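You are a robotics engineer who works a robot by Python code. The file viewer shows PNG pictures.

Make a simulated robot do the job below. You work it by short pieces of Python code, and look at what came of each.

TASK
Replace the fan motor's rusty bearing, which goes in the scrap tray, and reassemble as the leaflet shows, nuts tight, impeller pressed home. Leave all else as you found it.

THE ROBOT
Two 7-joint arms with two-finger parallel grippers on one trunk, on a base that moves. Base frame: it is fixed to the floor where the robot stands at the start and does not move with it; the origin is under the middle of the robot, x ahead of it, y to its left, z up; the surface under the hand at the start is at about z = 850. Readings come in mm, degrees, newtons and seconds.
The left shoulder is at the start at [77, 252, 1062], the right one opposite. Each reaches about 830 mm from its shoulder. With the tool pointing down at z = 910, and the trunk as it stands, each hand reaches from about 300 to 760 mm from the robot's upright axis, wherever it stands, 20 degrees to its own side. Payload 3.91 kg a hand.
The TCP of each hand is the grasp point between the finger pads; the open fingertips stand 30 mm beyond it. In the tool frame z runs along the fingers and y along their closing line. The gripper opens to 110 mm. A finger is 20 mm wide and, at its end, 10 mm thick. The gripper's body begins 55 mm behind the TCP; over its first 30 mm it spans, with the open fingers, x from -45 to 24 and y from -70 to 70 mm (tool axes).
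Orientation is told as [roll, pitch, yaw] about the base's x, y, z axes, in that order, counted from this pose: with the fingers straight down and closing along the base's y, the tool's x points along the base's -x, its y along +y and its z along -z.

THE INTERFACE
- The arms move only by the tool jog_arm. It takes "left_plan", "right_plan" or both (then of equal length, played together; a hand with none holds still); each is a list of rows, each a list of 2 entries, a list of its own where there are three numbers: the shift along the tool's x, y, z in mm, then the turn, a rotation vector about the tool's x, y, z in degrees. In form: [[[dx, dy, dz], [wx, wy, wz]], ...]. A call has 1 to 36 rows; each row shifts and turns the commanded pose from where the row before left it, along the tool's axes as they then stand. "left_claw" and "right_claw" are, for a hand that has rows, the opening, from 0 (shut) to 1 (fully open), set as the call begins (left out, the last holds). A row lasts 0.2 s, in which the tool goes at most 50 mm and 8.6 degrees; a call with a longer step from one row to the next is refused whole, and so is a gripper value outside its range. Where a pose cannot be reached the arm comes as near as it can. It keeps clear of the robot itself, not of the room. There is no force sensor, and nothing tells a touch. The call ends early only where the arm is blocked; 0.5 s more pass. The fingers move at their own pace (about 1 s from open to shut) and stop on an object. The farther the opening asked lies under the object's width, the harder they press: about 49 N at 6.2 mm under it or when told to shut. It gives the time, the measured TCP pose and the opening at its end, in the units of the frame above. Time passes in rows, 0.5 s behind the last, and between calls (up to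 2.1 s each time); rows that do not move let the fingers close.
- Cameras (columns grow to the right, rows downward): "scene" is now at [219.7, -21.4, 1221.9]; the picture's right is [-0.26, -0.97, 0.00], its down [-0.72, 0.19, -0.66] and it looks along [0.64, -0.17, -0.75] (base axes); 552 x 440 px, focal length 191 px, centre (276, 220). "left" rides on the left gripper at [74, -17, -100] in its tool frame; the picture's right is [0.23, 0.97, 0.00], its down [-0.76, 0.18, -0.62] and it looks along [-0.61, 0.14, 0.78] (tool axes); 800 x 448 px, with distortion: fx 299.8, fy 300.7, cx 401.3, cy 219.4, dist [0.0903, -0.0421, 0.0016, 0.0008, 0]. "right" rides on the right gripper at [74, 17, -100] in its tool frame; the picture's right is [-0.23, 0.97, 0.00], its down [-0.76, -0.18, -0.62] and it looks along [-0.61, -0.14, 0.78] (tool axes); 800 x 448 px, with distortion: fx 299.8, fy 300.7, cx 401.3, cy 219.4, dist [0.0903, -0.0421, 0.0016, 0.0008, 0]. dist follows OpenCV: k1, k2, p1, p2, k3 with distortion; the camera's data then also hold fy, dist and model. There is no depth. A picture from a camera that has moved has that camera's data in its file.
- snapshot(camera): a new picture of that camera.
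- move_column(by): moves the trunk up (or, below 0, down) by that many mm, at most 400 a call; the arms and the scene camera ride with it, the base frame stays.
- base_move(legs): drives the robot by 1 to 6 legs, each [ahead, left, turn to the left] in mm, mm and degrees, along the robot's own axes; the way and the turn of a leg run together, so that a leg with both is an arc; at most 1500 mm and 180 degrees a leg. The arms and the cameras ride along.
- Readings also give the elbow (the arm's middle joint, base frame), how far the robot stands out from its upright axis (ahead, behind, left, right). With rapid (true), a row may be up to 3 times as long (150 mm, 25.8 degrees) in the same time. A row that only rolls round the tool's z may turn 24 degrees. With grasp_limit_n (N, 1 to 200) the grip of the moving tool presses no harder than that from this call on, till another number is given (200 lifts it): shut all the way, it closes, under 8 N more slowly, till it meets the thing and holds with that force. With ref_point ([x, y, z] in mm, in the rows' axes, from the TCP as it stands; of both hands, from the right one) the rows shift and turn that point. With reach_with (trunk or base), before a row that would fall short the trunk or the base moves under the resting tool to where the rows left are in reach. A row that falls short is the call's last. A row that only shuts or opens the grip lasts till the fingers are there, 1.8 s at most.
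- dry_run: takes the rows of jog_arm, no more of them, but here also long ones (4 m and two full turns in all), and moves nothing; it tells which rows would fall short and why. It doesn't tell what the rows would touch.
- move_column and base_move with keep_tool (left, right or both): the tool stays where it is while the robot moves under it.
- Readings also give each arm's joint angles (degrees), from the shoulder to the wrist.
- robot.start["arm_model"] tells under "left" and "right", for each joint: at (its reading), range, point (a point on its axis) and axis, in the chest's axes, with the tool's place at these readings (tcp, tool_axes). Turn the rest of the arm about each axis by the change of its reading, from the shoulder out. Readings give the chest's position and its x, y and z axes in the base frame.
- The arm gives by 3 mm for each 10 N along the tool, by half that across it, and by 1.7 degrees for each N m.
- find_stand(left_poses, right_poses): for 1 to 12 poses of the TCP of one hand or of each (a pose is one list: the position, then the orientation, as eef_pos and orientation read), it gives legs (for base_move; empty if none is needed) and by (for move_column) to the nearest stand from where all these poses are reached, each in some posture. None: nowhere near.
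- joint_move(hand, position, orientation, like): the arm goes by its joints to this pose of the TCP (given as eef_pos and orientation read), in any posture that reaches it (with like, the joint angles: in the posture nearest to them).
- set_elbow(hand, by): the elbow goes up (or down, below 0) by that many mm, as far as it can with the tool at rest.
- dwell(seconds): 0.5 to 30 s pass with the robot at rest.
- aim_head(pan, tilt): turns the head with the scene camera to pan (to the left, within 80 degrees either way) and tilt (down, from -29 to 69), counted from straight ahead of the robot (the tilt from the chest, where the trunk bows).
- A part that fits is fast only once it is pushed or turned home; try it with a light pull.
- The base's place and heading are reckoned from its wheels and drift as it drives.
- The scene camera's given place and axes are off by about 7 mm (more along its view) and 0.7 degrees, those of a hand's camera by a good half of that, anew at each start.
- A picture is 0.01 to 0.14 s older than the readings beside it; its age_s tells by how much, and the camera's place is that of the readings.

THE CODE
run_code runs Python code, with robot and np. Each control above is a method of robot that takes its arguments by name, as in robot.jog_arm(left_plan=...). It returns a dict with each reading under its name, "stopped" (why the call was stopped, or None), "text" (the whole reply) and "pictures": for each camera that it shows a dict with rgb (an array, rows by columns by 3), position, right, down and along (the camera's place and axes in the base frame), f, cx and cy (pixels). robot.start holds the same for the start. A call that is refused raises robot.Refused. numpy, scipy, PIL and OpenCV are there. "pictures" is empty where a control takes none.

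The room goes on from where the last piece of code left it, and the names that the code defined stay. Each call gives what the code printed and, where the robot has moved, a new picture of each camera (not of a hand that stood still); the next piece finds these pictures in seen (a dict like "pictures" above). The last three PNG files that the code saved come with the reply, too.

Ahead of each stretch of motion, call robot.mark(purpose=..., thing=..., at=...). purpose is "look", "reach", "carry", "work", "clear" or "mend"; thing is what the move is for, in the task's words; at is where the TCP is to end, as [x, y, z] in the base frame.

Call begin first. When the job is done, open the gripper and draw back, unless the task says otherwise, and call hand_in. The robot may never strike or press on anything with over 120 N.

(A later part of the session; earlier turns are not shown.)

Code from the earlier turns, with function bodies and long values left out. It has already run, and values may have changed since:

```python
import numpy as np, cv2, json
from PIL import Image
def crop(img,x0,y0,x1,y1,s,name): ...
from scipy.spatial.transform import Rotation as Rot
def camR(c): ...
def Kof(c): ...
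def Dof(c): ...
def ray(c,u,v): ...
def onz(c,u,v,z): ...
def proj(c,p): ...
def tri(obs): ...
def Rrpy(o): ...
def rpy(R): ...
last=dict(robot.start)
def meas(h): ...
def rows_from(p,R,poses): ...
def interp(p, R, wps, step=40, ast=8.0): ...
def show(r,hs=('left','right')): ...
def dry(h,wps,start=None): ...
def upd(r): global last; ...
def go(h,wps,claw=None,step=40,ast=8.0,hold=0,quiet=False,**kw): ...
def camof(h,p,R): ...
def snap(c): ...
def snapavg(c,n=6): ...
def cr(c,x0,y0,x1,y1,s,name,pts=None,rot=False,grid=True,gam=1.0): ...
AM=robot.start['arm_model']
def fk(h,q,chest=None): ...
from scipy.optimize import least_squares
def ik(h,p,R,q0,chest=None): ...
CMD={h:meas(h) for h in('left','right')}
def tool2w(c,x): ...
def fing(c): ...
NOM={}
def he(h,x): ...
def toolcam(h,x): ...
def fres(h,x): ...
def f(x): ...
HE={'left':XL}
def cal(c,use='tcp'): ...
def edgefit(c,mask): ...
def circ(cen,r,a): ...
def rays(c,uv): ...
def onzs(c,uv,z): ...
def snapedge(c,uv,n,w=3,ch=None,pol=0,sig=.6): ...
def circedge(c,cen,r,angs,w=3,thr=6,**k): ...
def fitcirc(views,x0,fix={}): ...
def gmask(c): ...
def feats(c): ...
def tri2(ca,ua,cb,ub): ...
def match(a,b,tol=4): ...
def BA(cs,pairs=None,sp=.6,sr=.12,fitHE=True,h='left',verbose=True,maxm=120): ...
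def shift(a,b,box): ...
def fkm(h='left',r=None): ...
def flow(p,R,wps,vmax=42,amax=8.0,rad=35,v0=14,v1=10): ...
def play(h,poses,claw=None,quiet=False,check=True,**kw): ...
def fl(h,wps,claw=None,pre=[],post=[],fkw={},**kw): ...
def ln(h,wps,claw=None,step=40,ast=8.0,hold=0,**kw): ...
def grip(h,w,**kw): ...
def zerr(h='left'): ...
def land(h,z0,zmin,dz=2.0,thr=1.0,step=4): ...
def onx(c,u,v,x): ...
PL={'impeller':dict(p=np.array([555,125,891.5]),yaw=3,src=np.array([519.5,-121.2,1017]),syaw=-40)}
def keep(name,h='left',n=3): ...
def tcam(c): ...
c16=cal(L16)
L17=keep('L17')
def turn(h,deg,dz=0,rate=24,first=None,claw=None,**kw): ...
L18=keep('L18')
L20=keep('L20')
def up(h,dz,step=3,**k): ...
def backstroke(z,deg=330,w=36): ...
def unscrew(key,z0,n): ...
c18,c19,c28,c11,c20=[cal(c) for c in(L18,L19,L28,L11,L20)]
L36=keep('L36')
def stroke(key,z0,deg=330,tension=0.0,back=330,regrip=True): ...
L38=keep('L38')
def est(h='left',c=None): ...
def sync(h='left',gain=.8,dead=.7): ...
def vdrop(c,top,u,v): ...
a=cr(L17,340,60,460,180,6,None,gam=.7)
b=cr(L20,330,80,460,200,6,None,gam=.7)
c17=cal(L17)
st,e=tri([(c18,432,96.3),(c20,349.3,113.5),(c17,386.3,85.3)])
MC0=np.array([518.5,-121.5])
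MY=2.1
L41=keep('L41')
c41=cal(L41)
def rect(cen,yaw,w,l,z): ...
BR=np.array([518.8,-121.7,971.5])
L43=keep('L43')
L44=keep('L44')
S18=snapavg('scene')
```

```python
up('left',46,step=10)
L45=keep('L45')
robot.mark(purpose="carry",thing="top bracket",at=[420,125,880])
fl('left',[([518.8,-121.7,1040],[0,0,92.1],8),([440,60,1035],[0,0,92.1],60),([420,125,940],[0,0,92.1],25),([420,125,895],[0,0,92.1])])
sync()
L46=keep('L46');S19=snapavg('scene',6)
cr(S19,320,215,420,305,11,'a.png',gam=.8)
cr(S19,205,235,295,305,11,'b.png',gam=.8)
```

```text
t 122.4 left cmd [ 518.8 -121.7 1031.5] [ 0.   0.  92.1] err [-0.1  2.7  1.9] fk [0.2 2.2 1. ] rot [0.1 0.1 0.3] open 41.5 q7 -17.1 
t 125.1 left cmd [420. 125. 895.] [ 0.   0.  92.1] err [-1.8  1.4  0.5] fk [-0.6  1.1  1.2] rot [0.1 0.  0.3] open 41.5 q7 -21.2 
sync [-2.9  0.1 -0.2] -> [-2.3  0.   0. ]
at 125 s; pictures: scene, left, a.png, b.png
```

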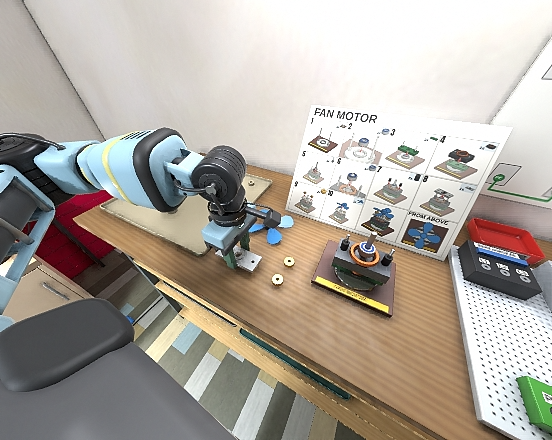

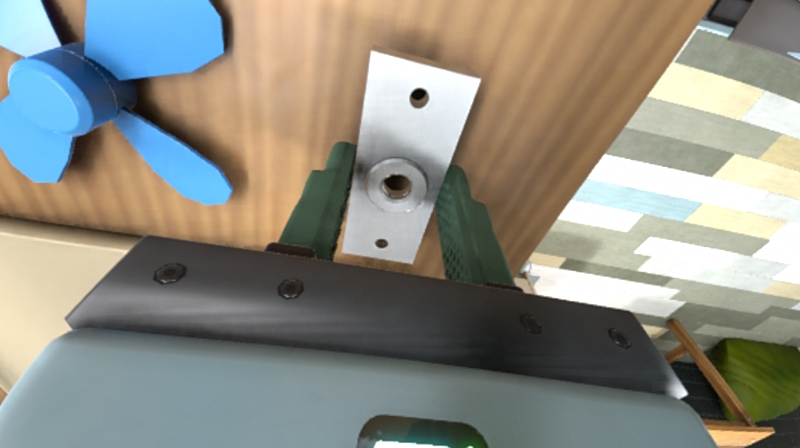

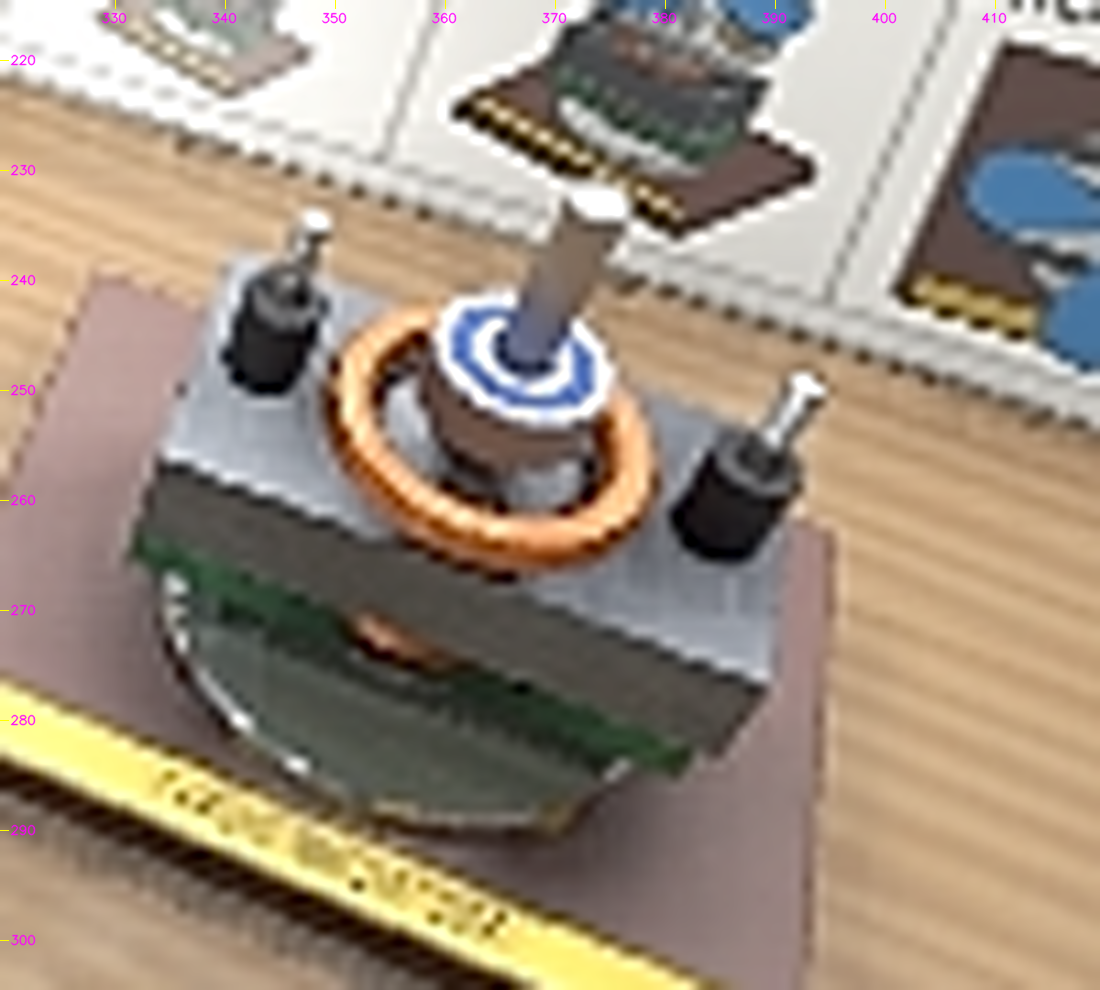

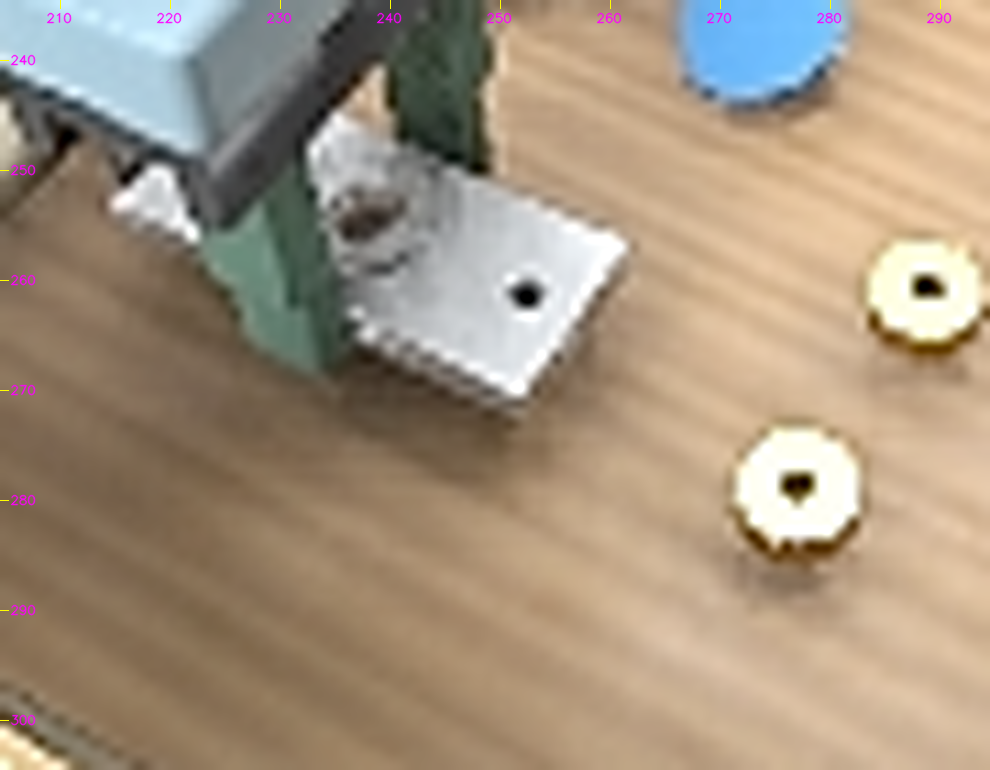

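```python
zl=land('left',880,873,dz=2.0,step=5)
L47=keep('L47');print(shift(L46,L47,(375,60,470,150)))
```

```text
t 126.1 left cmd [417.7 125.  880. ] [ 0.   0.  92.1] err [0.4 2.2 0.5] fk [-0.   1.5  0.8] rot [0.1 0.1 0.3] open 41.5 q7 -21.1 
t 126.7 left cmd [417.7 125.  878. ] [ 0.   0.  92.1] err [2.7 1.9 1.7] fk [0.5 1.8 2.5] rot [0.  0.  0.3] open 41.5 q7 -21.3 
landed 879.2499273049806
(array([-0.05,  0.08]), 0.99)
at 127 s; pictures: scene, left
```

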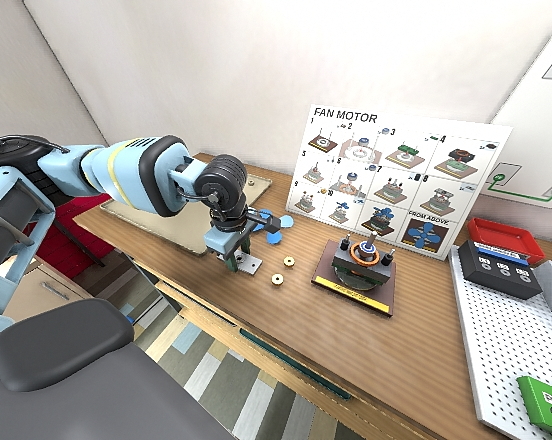

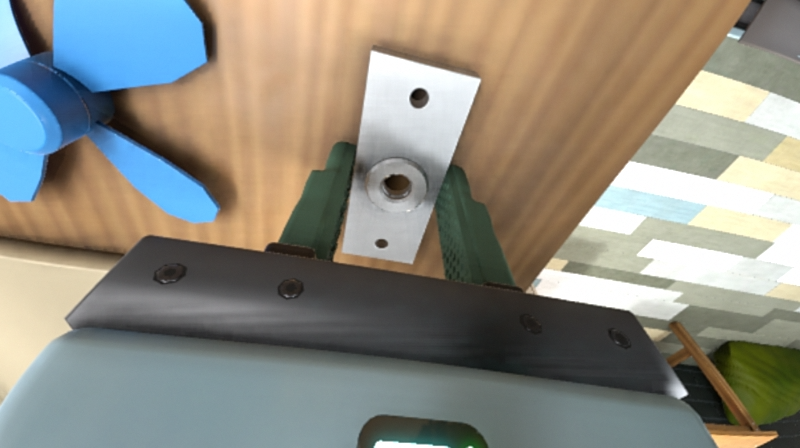

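```python
PL['bracket']=dict(p=np.array([417.7,125,879.5]),yaw=92.1,src=BR.copy())
robot.mark(purpose="clear",thing="top bracket",at=[418,125,930])
ln('left',[([417.7,125,879.5],[0,0,92.1])],claw=56,hold=1,check=False)
L48=keep('L48');print(shift(L47,L48,(375,60,470,150)))
for p,y in[((395,-45),92),((350,-45),92),((385,-140),92),((385,-220),92),((410,-240),45),((500,-255),92),((570,10),2),((350,50),92)]:
    print(p,end=' ');dry('left',[([420,125,1000],[0,0,92]),([518,-100,1010],[0,0,92]),([*p,1000],[0,0,y]),([*p,880],[0,0,y])])
print('edge',onz(cal(L47),700,17,849),onz(cal(L47),560,218,849),onz(cal(L36),130,70,849),onz(cal(L36),175,230,849))
print('plate',[onz(cal(L20),*q,861).round(0) for q in[(305,27),(501,57)]],[onz(cal(L36),*q,861).round(0) for q in[(463,170)]],'board',onz(cal(L38),666,134,860))
```

```text
t 127.3 left cmd [417.7 125.  879.5] [ 0.   0.  92.1] err [1.5 2.  2.5] fk [0.7 2.2 1.9] rot [0.  0.  0.3] open 55.5 q7 -21.3 
(array([ 0.08, -1.4 ]), 0.99)
(395, -45) every row is in reach
(350, -45) every row is in reach
(385, -140) every row is in reach
(385, -220) every row is in reach
(410, -240) every row is in reach
(500, -255) every row is in reach
(570, 10) every row is in reach
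(350, 50) every row is in reach
edge [330.93  38.07 849.  ] [325.37 129.63 849.  ] [ 332.1  -194.04  849.  ] [ 334.78 -347.94  849.  ]
plate [array([451., -45., 861.]), array([579., -40., 861.])] [array([ 587., -199.,  861.])] board [ 376.8 -319.5  860. ]
at 127 s; pictures: scene, left
```

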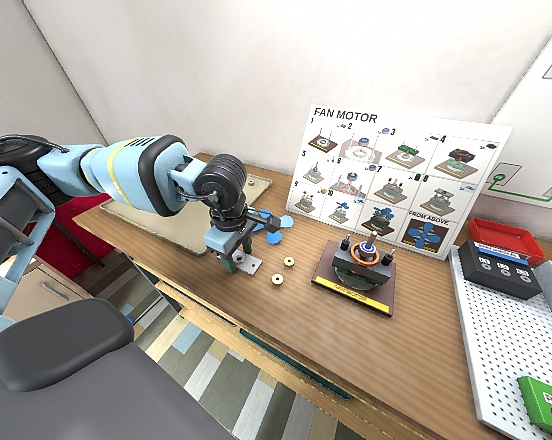

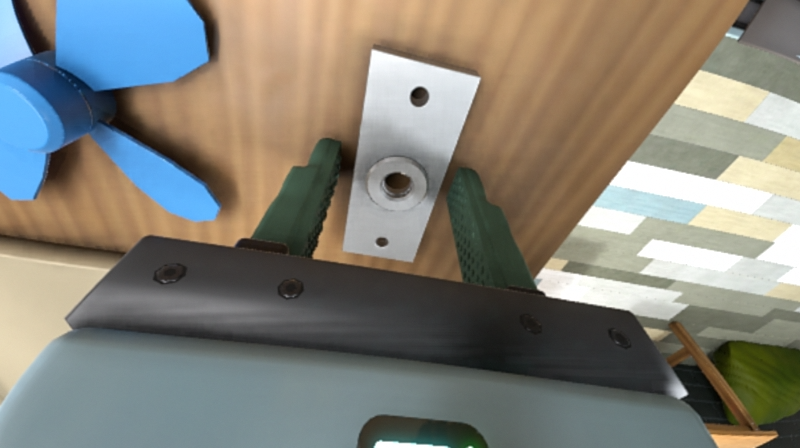

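```python
robot.mark(purpose="reach",thing="left spacer",at=[517.1,-81.7,960])
fl('left',[([417.7,125,935],[0,0,92.1],20),([470,20,1030],[0,0,92.1],50),([517.1,-81.7,1030],[0,0,92.1],25),([517.1,-81.7,998],[0,0,92.1])],claw=34)
sync()
L49=keep('L49');c49=cal(L49)
SL=np.array([517.1,-81.7]);SR=np.array([520.0,-161.5]);
cr(L49,330,0,490,200,7,'a.png',pts=proj(c49,np.vstack([circ([*SL,942.5],7,np.arange(0,360,20)),circ([*SL,961],2,np.arange(0,360,40)),circ([*MC0,948],14,np.arange(0,360,10))])))
```

```text
t 129.8 left cmd [517.1 -81.7 998. ] [ 0.   0.  92.1] err [1.3 1.8 1.1] fk [1.8 2.2 1.5] rot [0.  0.  0.3] open 33.5 q7 -17.1 
sync [-0.4  0.6  0.2] -> [0. 0. 0.]
at 130 s; pictures: scene, left, a.png
```

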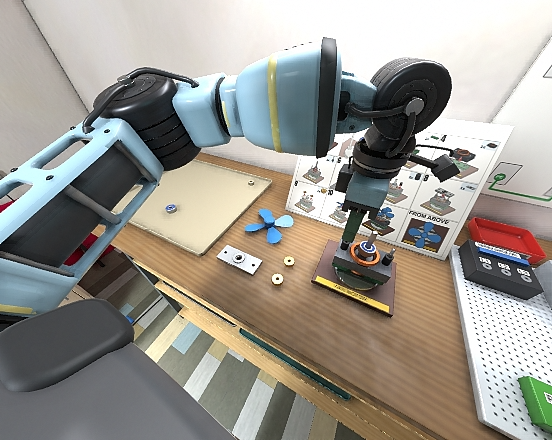

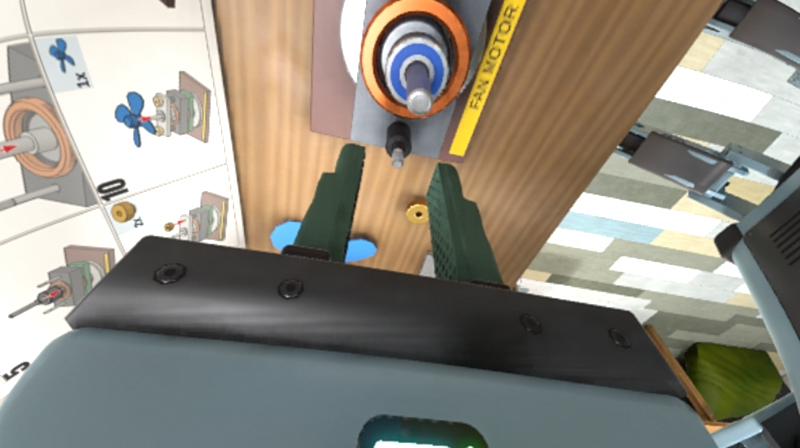

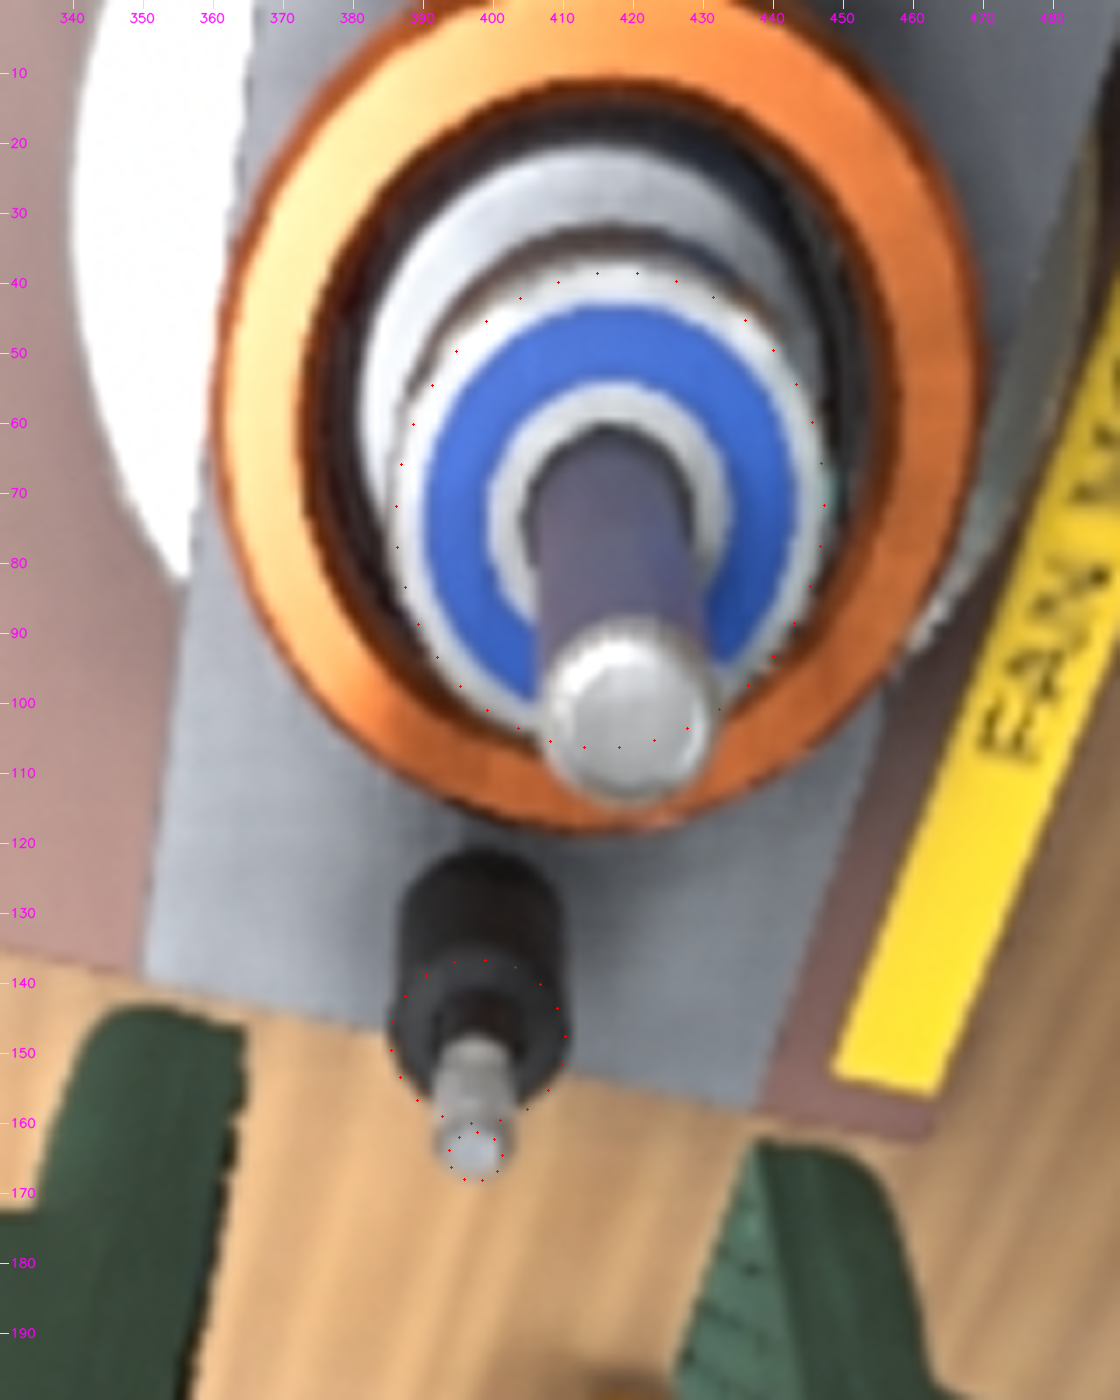

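```python
Y=92.1
ln('left',[([*SL,960],[0,0,Y])],step=14,claw=30)
L50=keep('L50');grip('left',0);L51=keep('L51')
robot.mark(purpose="carry",thing="left spacer",at=[400,-40,889])
up('left',50,step=12)
L52=keep('L52')
Image.fromarray(np.hstack([cr(q,360,100,440,240,6,None,gam=.6) for q in(L50,L51,L52)])).save('a.png')
```

```text
t 130.8 left cmd [517.1 -81.7 960. ] [ 0.   0.  92.1] err [2.  2.7 2.4] fk [3.3 2.4 0.9] rot [0.  0.  0.3] open 29.5 q7 -16.4 
t 131.4 left cmd [517.1 -81.7 960. ] [ 0.   0.  92.1] err [2.4 1.1 2.1] fk [2.6 2.4 1. ] rot [-0.   0.1  0.3] open 13.9 q7 -16.4 
t 132.9 left cmd [ 517.1  -81.7 1010. ] [ 0.   0.  92.1] err [0.6 2.4 1.2] fk [1.9 2.6 1.7] rot [0.  0.  0.3] open 13.9 q7 -17.4
at 133 s; pictures: scene, left, a.png
```

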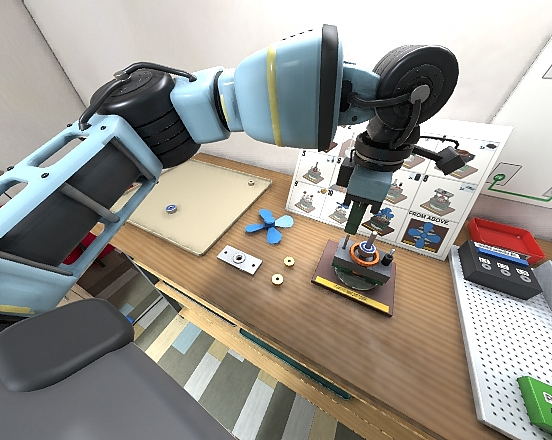

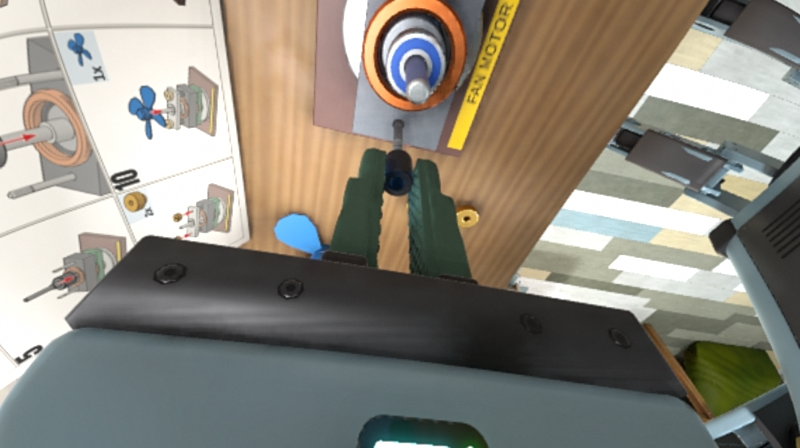

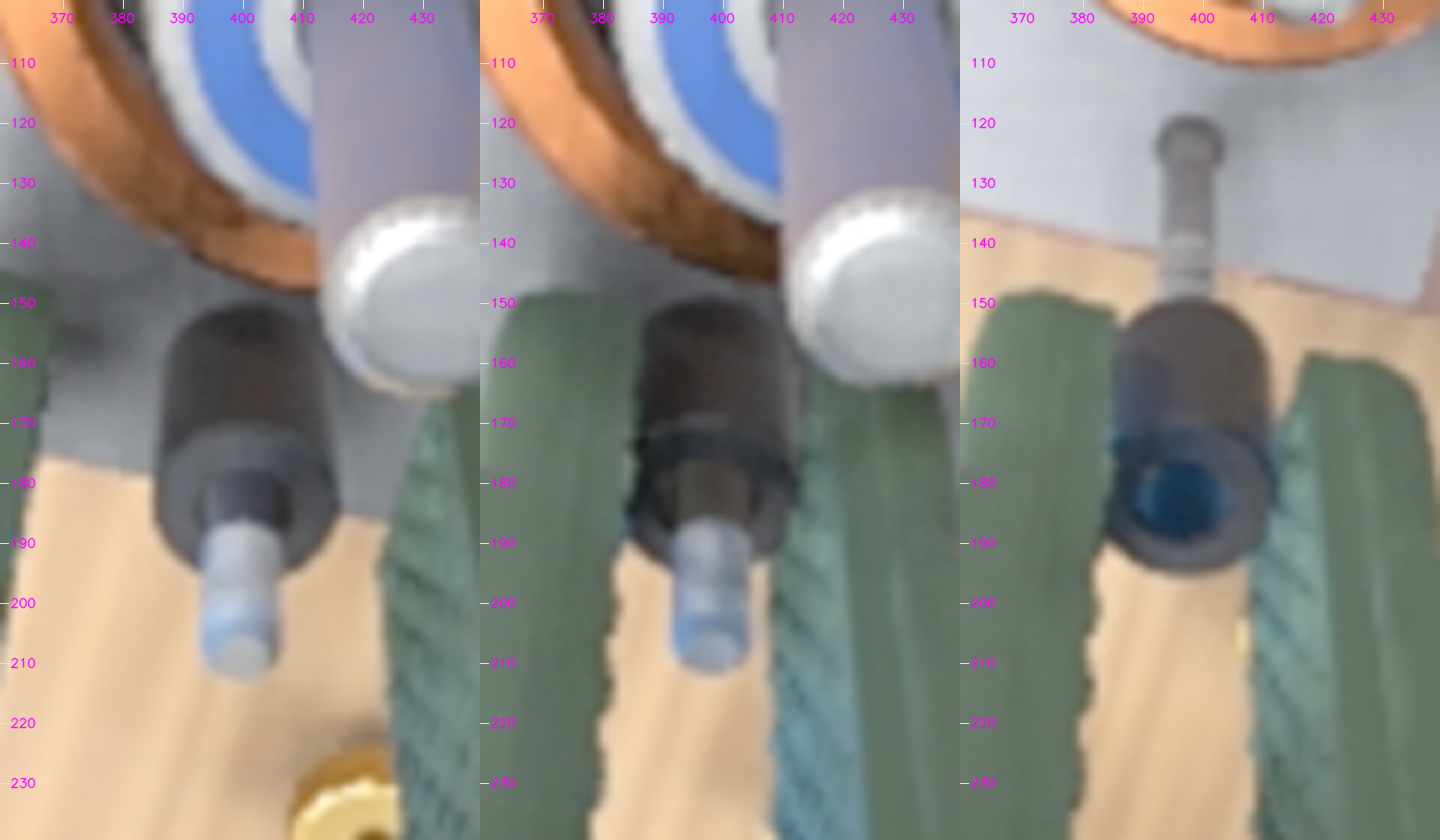

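```python
fl('left',[([400,-40,1005],[0,0,Y],60),([400,-40,894],[0,0,Y])])
sync()
zl=land('left',889,884,dz=1.8)
L53=keep('L53')
p=CMD['left'][0].copy();p[2]=zl-.3
PL['spL']=dict(p=p,yaw=Y,src=np.array([*SL,960]))
robot.mark(purpose="clear",thing="left spacer",at=[400,-40,930])
ln('left',[(p,[0,0,Y])],claw=30,hold=1,check=False)
L54=keep('L54')
robot.mark(purpose="reach",thing="right spacer",at=[*SR,960])
fl('left',[([p[0],p[1],950],[0,0,Y],20),([440,-130,1025],[0,0,Y],50),([*SR,1025],[0,0,Y],22),([*SR,998],[0,0,Y])])
sync()
L55=keep('L55');c55=cal(L55)
a=cr(L55,360,100,440,240,6,None,gam=.6,pts=proj(c55,np.vstack([circ([*SR,942.5],7.2,np.arange(0,360,20)),circ([*SR,961],2,np.arange(0,360,40))])))
Image.fromarray(np.hstack([cr(q,360,100,440,240,6,None,gam=.6) for q in(L53,L54)]+[a])).save('a.png')
```

```text
t 134.7 left cmd [400. -40. 894.] [ 0.   0.  92.1] err [1.1 1.6 0.6] fk [0.5 1.  1.1] rot [-0.   0.1  0.3] open 13.9 q7 2.7 
sync [-0.7 -0.1  0. ] -> [-0.6  0.   0. ]
t 135.4 left cmd [399.4 -40.  889. ] [ 0.   0.  92.1] err [1.6 1.  0.4] fk [1.7 1.9 1.7] rot [0.  0.  0.3] open 13.9 q7 2.8 
t 135.9 left cmd [399.4 -40.  887.2] [ 0.   0.  92.1] err [1.5 1.1 1.8] fk [1.1 2.3 2.5] rot [0.  0.  0.3] open 13.9 q7 2.8 
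landed 888.5676580685337
t 136.3 left cmd [399.4 -40.  888.3] [ 0.   0.  92.1] err [1.5 1.1 0.7] fk [1.5 2.2 1.3] rot [0.  0.  0.3] open 29.6 q7 2.9 
t 138.6 left cmd [ 520.  -161.5  998. ] [ 0.   0.  92.1] err [2.6 2.5 1.3] fk [1.4 2.3 1.4] rot [0.  0.  0.2] open 29.6 q7 -16.4 
sync [0.8 1.  0.8] -> [0.7 0.8 0.6]
at 139 s; pictures: scene, left, a.png
```

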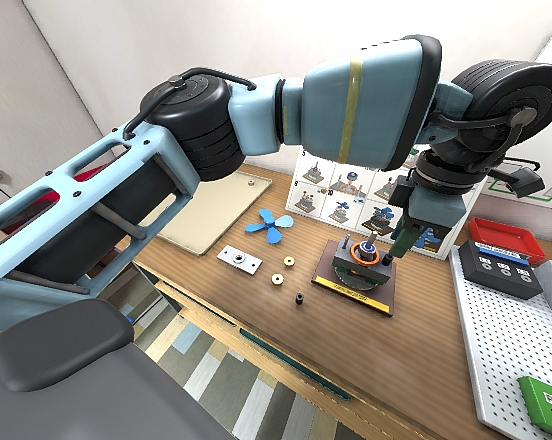

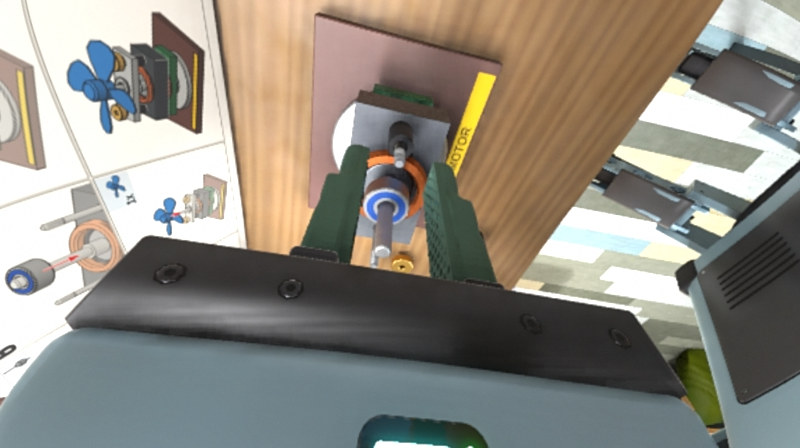

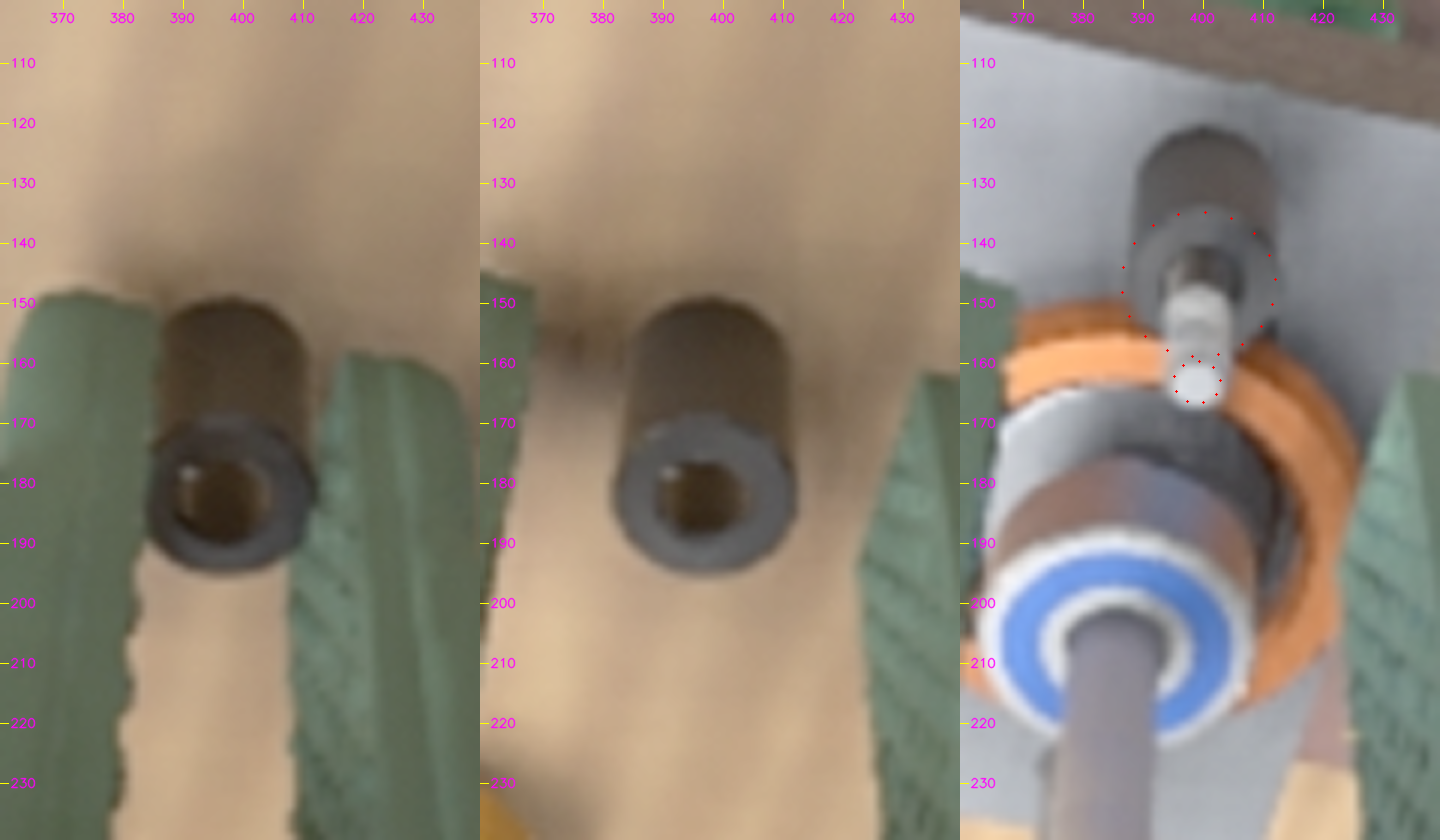

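```python
ln('left',[([519.8,-161.7,960],[0,0,Y])],step=14)
L56=keep('L56');grip('left',0);L57=keep('L57')
robot.mark(purpose="carry",thing="right spacer",at=[400,-78,889])
up('left',50,step=12)
L58=keep('L58')
fl('left',[([519.8,-161.7,1025],[0,0,Y],10),([400,-100,1020],[0,0,Y],55),([400,-78,950],[0,0,Y],20),([400,-78,893],[0,0,Y])])
sync()
zl=land('left',887.5,884,dz=1.5)
L59=keep('L59')
p=CMD['left'][0].copy();p[2]=zl-.3
PL['spR']=dict(p=p,yaw=Y,src=np.array([519.8,-161.7,960]))
robot.mark(purpose="clear",thing="right spacer",at=[400,-78,930])
ln('left',[(p,[0,0,Y])],claw=30,hold=1,check=False)
L60=keep('L60')
Image.fromarray(np.hstack([cr(q,360,100,440,240,4,None,gam=.6) for q in(L56,L58,L59,L60)])).save('a.png')
```

```text
t 139.7 left cmd [ 519.8 -161.7  960. ] [ 0.   0.  92.1] err [2.  1.6 1.5] fk [0.8 2.7 0.7] rot [ 0.  -0.1  0.3] open 29.6 q7 -14.9 
t 140.2 left cmd [ 519.8 -161.7  960. ] [ 0.   0.  92.1] err [2.  0.4 2.1] fk [1.3 1.6 0.8] rot [ 0.  -0.1  0.3] open 13.9 q7 -15.0 
t 141.6 left cmd [ 519.8 -161.7 1010. ] [ 0.   0.  92.1] err [0.8 1.5 1.6] fk [1.1 2.6 0.1] rot [ 0.  -0.1  0.3] open 13.8 q7 -16.5 
t 143.9 left cmd [400. -78. 893.] [ 0.   0.  92.1] err [1.9 0.8 0. ] fk [1.7 1.3 1. ] rot [ 0.  -0.1  0.3] open 13.8 q7 5.5 
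sync [ 0.7 -0.6 -0.4] -> [0. 0. 0.]
t 144.4 left cmd [400.  -78.  887.5] [ 0.   0.  92.1] err [2.3 1.5 1.5] fk [1.3 1.1 2.5] rot [ 0.  -0.2  0.2] open 13.8 q7 5.8 
landed 888.9814789667358
t 144.9 left cmd [400.  -78.  888.7] [ 0.   0.  92.1] err [0.4 1.6 0.8] fk [0.3 2.  0.5] rot [ 0.  -0.2  0.2] open 29.5 q7 5.9
at 145 s; pictures: scene, left, a.png
```

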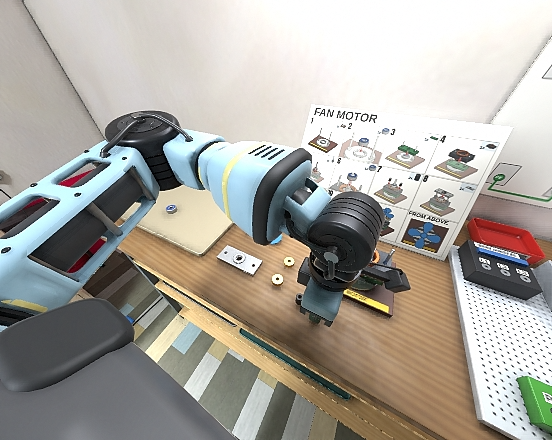

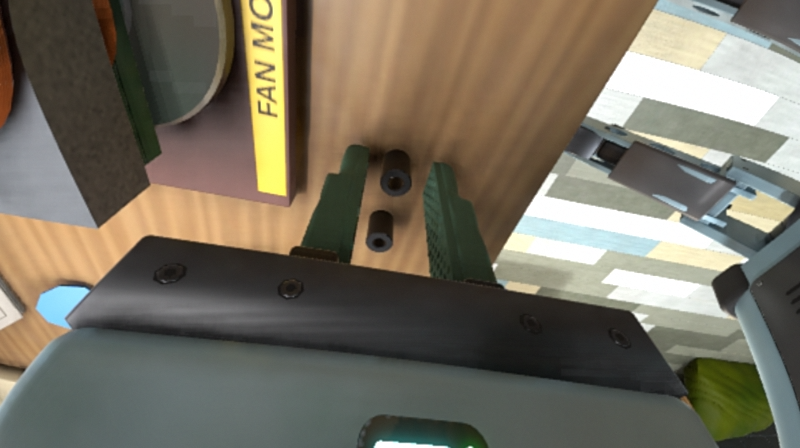

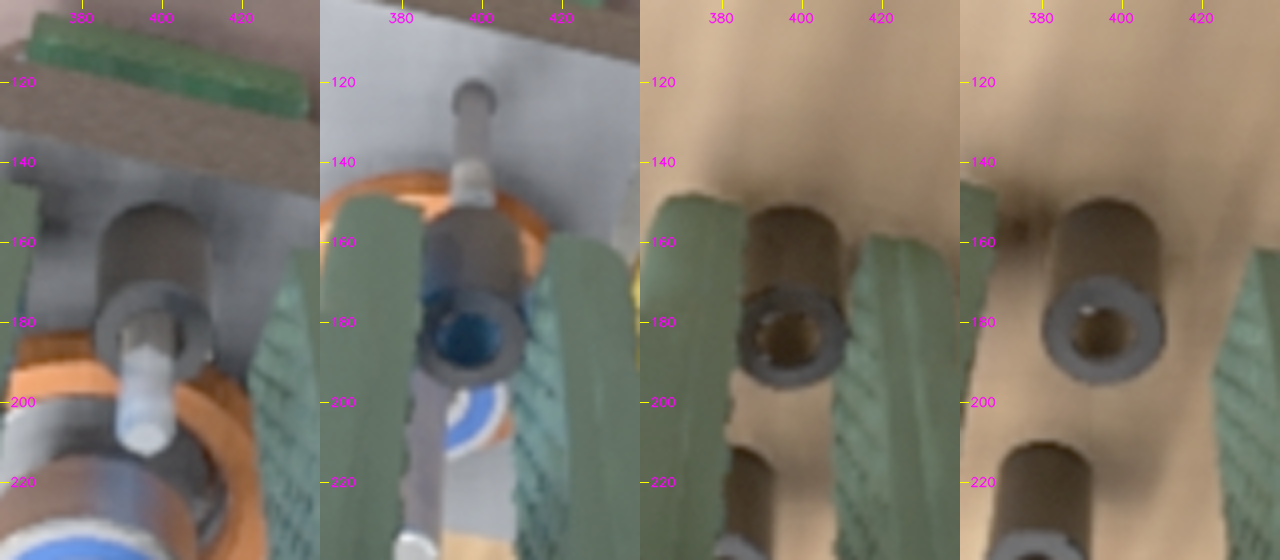

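```python
qr=np.array(last['right_joint angles']);print(qr,meas('right')[0])
rs=np.random.RandomState(1);sols=[]
def ik2(h,p,R,q0,elb=None):
    lo,hi=np.array(AM[h]['range']).T
    def f(q):
        a,B_,pts=fk(h,q);return np.r_[a-p,Rot.from_matrix(B_@R.T).as_rotvec(degrees=True)*3,(q-q0)*0.01,[(pts[3][2]-elb)*.2] if elb else []]
    s=least_squares(f,np.clip(q0,lo+3.1,hi-3.1),bounds=(lo+3,hi-3));return s.x,np.abs(s.fun[:6]).max()
tgt=np.array([518.5,-200,1075.])
for i in range(40):
    lo,hi=np.array(AM['right']['range']).T
    q,e=ik2('right',tgt,Rrpy([0,0,0]),lo+(hi-lo)*rs.rand(7),1170)
    if e<1 and not any(np.abs(q-s).max()<10 for s in sols): sols.append(q)
for q in sols:
    path=np.array([fk('right',qr+(q-qr)*t)[0] for t in np.linspace(0,1,11)]);el=np.array([fk('right',qr+(q-qr)*t)[2][3] for t in np.linspace(0,1,11)])
    print(q.round(0),'elbow',fk('right',q)[2][3].round(0),'\n   tcp min',path.min(0).round(0),'max',path.max(0).round(0),'elbow ymin',el[:,1].min().round(0))
print('same branch, tilted')
for p,o in[((518.5,-121.5,990),[30,0,90]),((518.5,-121.5,990),[0,-35,90]),((518.5,-121.5,1090),[0,-35,90]),((518.5,-121.5,990),[0,-45,90]),((518.5,-121.5,1090),[0,-45,90]),((500,-260,885),[0,-35,0]),((810,-430,915),[0,-45,0]),((810,-430,915),[0,-45,20])]:
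    q,e=ik2('right',np.array(p,float),Rrpy(o),qr);print(p,o,q.round(0),e.round(1))
```

```text
[  1.7 133.6  39.5 106.9 125.3 -80.3  39.7] [ 471.3 -430.4 1037.9]
[ 140.   19.  -81.   84.  106. -106.   68.] elbow [ 383. -460. 1170.] 
   tcp min [ 428. -616.  957.] max [ 535. -200. 1075.] elbow ymin -712.0
[ 140.   19.  -81.   83.  -74.  106. -112.] elbow [ 383. -460. 1170.] 
   tcp min [ 471. -694. 1038.] max [ 603. -190. 1196.] elbow ymin -712.0
same branch, tilted
(518.5, -121.5, 990) [30, 0, 90] [-48. 144.  90. 100. 125. -75. -20.] 75.2
(518.5, -121.5, 990) [0, -35, 90] [-49. 144.  90. 106. 110. -52. -23.] 24.5
(518.5, -121.5, 1090) [0, -35, 90] [-37. 144.  90. 102. 122. -56. -24.] 28.8
(518.5, -121.5, 990) [0, -45, 90] [-51. 144.  90. 104. 115. -47. -28.] 13.5
(518.5, -121.5, 1090) [0, -45, 90] [-39. 144.  90. 101. 126. -51. -28.] 18.0
(500, -260, 885) [0, -35, 0] [-42. 144.  68. 128.  56. -75.  99.] 0.0
(810, -430, 915) [0, -45, 0] [-60. 144.  90.  62.  64. -45.  36.] 15.5
(810, -430, 915) [0, -45, 20] [-60. 144.  90.  55.  90. -40.  -1.] 13.0
at 145 s; pictures: none, as the robot has not moved
```

```python
robot.mark(purpose="clear",thing="right spacer",at=[440,110,1010])
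fl('left',[([400,-78,960],[0,0,Y],30),([440,110,1010],[0,0,Y])],claw=None)
robot.mark(purpose="reach",thing="rotor",at=[518.5,-121.5,990])
q,e=ik2('right',np.array([505,-235,1085.]),Rrpy([0,0,0]),np.array([140,19,-81,83,-74,106,-112.]),1170);print(q.round(0))
try:
    r=upd(robot.joint_move(hand='right',position=[505,-235,1085],orientation=[0,0,0],like=q.round(1).tolist()));print(r['text'])
    CMD['right']=(np.array([505,-235,1085.]),Rrpy([0,0,0]))
except robot.Refused as e: print('refused',e)
```

```text
t 147.1 left cmd [ 440.  110. 1010.] [ 0.   0.  92.1] err [0.5 2.9 1.1] fk [0.4 3.  1.2] rot [-0.1 -0.2  0.2] open 29.5 q7 -22.8 
[ 141.   25.  -79.   89.  -72.  108. -112.]
clock: 155.6
left_eef_pos: [440.4, 112.5, 1011.0]
left_orientation: [-0.2, 0.0, 92.3]
left_opening: 29.5
left_joint angles: [142.4, 53.2, -88.8, 116.3, -71.5, 99.8, -22.8]
left_elbow: [287.1, 373.6, 1136.7]
right_eef_pos: [504.3, -234.9, 1086.0]
right_orientation: [-0.2, -0.2, 0.0]
right_opening: 110.2
right_joint angles: [142.2, 25.0, -80.5, 88.9, -71.6, 107.7, -111.6]
right_elbow: [371.0, -493.2, 1174.2]
trunk travel left (down, up): [-325.0, 190.0]
robot x, y, heading: [5.0, -127.8, 0.2]
stands out: [552.0, 312.0, 565.0, 436.0]
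chest position: [60.5, -128.4, 1072.4]
chest axes: [[0.8454, 0.0009, -0.5342], [-0.0011, 1.0, -0.0001], [0.5342, 0.0006, 0.8454]]
head pan, tilt: [30.0, 42.1]
at 156 s; pictures: scene, right, left
```

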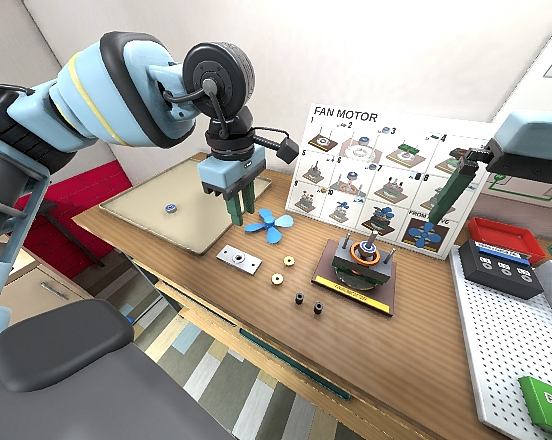

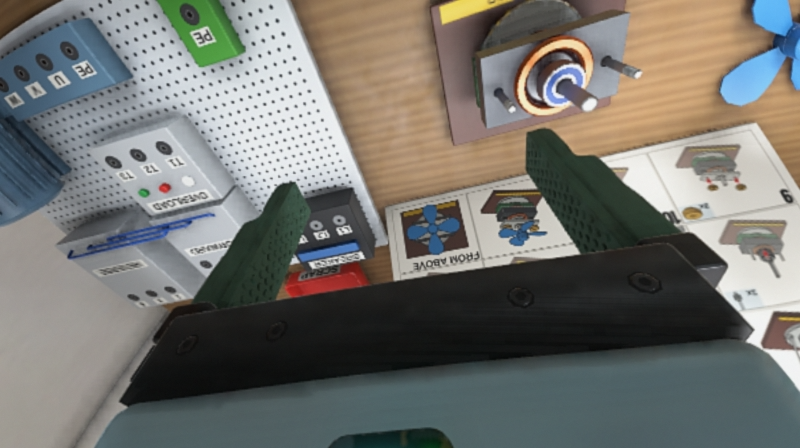

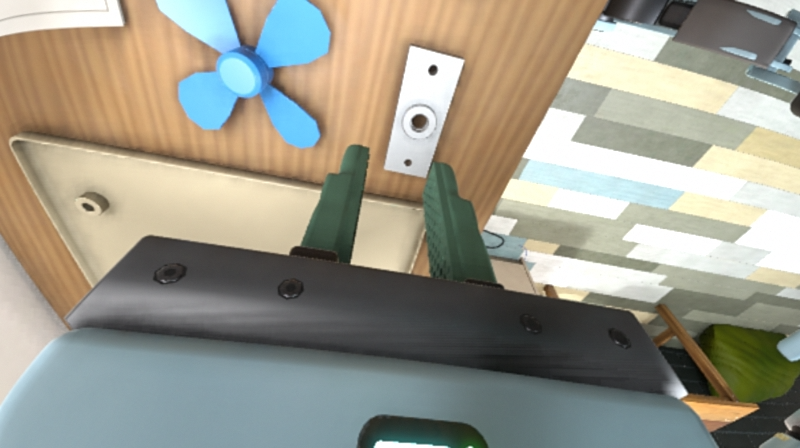

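```python
NOM['right']=(np.array([73.7,17.6,-100.0]),np.diag([1,-1,1.])@NOM['left'][1]@np.diag([-1,1,1.]))
HE['right']=np.zeros(9)
R2=keep('R2','right');p,R=meas('right');print(R.T@(R2['position']-p),(R.T@camR(R2)).T.round(4).tolist(),NOM['right'][1].T.round(4).tolist())
fl('right',[([519.8,-120.3,1075],[0,0,0],35),([519.8,-120.3,1028],[0,0,0])],claw=30)
R3=keep('R3','right')
ims=[]
for c,boxes in[(R2,[(245,165,325,245),(505,110,585,190)]),(R3,[(320,135,400,215),(400,125,480,205)])]:
    t=tcam(c);ims.append(np.hstack([cr(c,*b,8,None,pts=proj(t,fing(c)),gam=.6) for b in boxes]))
Image.fromarray(np.vstack(ims)).save('a.png')
cr(R3,320,50,480,220,7,'b.png')
```

```text
[ 72.96  15.85 -99.01] [[-0.2267, 0.974, -0.002], [-0.7637, -0.1791, -0.6204], [-0.6046, -0.1391, 0.7843]] [[-0.2278, 0.9737, -0.0005], [-0.7616, -0.1785, -0.623], [-0.6067, -0.1415, 0.7822]]
t 157.1 right cmd [ 519.8 -120.3 1028. ] [0. 0. 0.] err [-1.2  1.4 -0.5] fk [-2.1  1.9 -1.9] rot [-0.2 -0.1  0.1] open 30.0 q7 -108.4
at 157 s; pictures: scene, right, a.png, b.png
```

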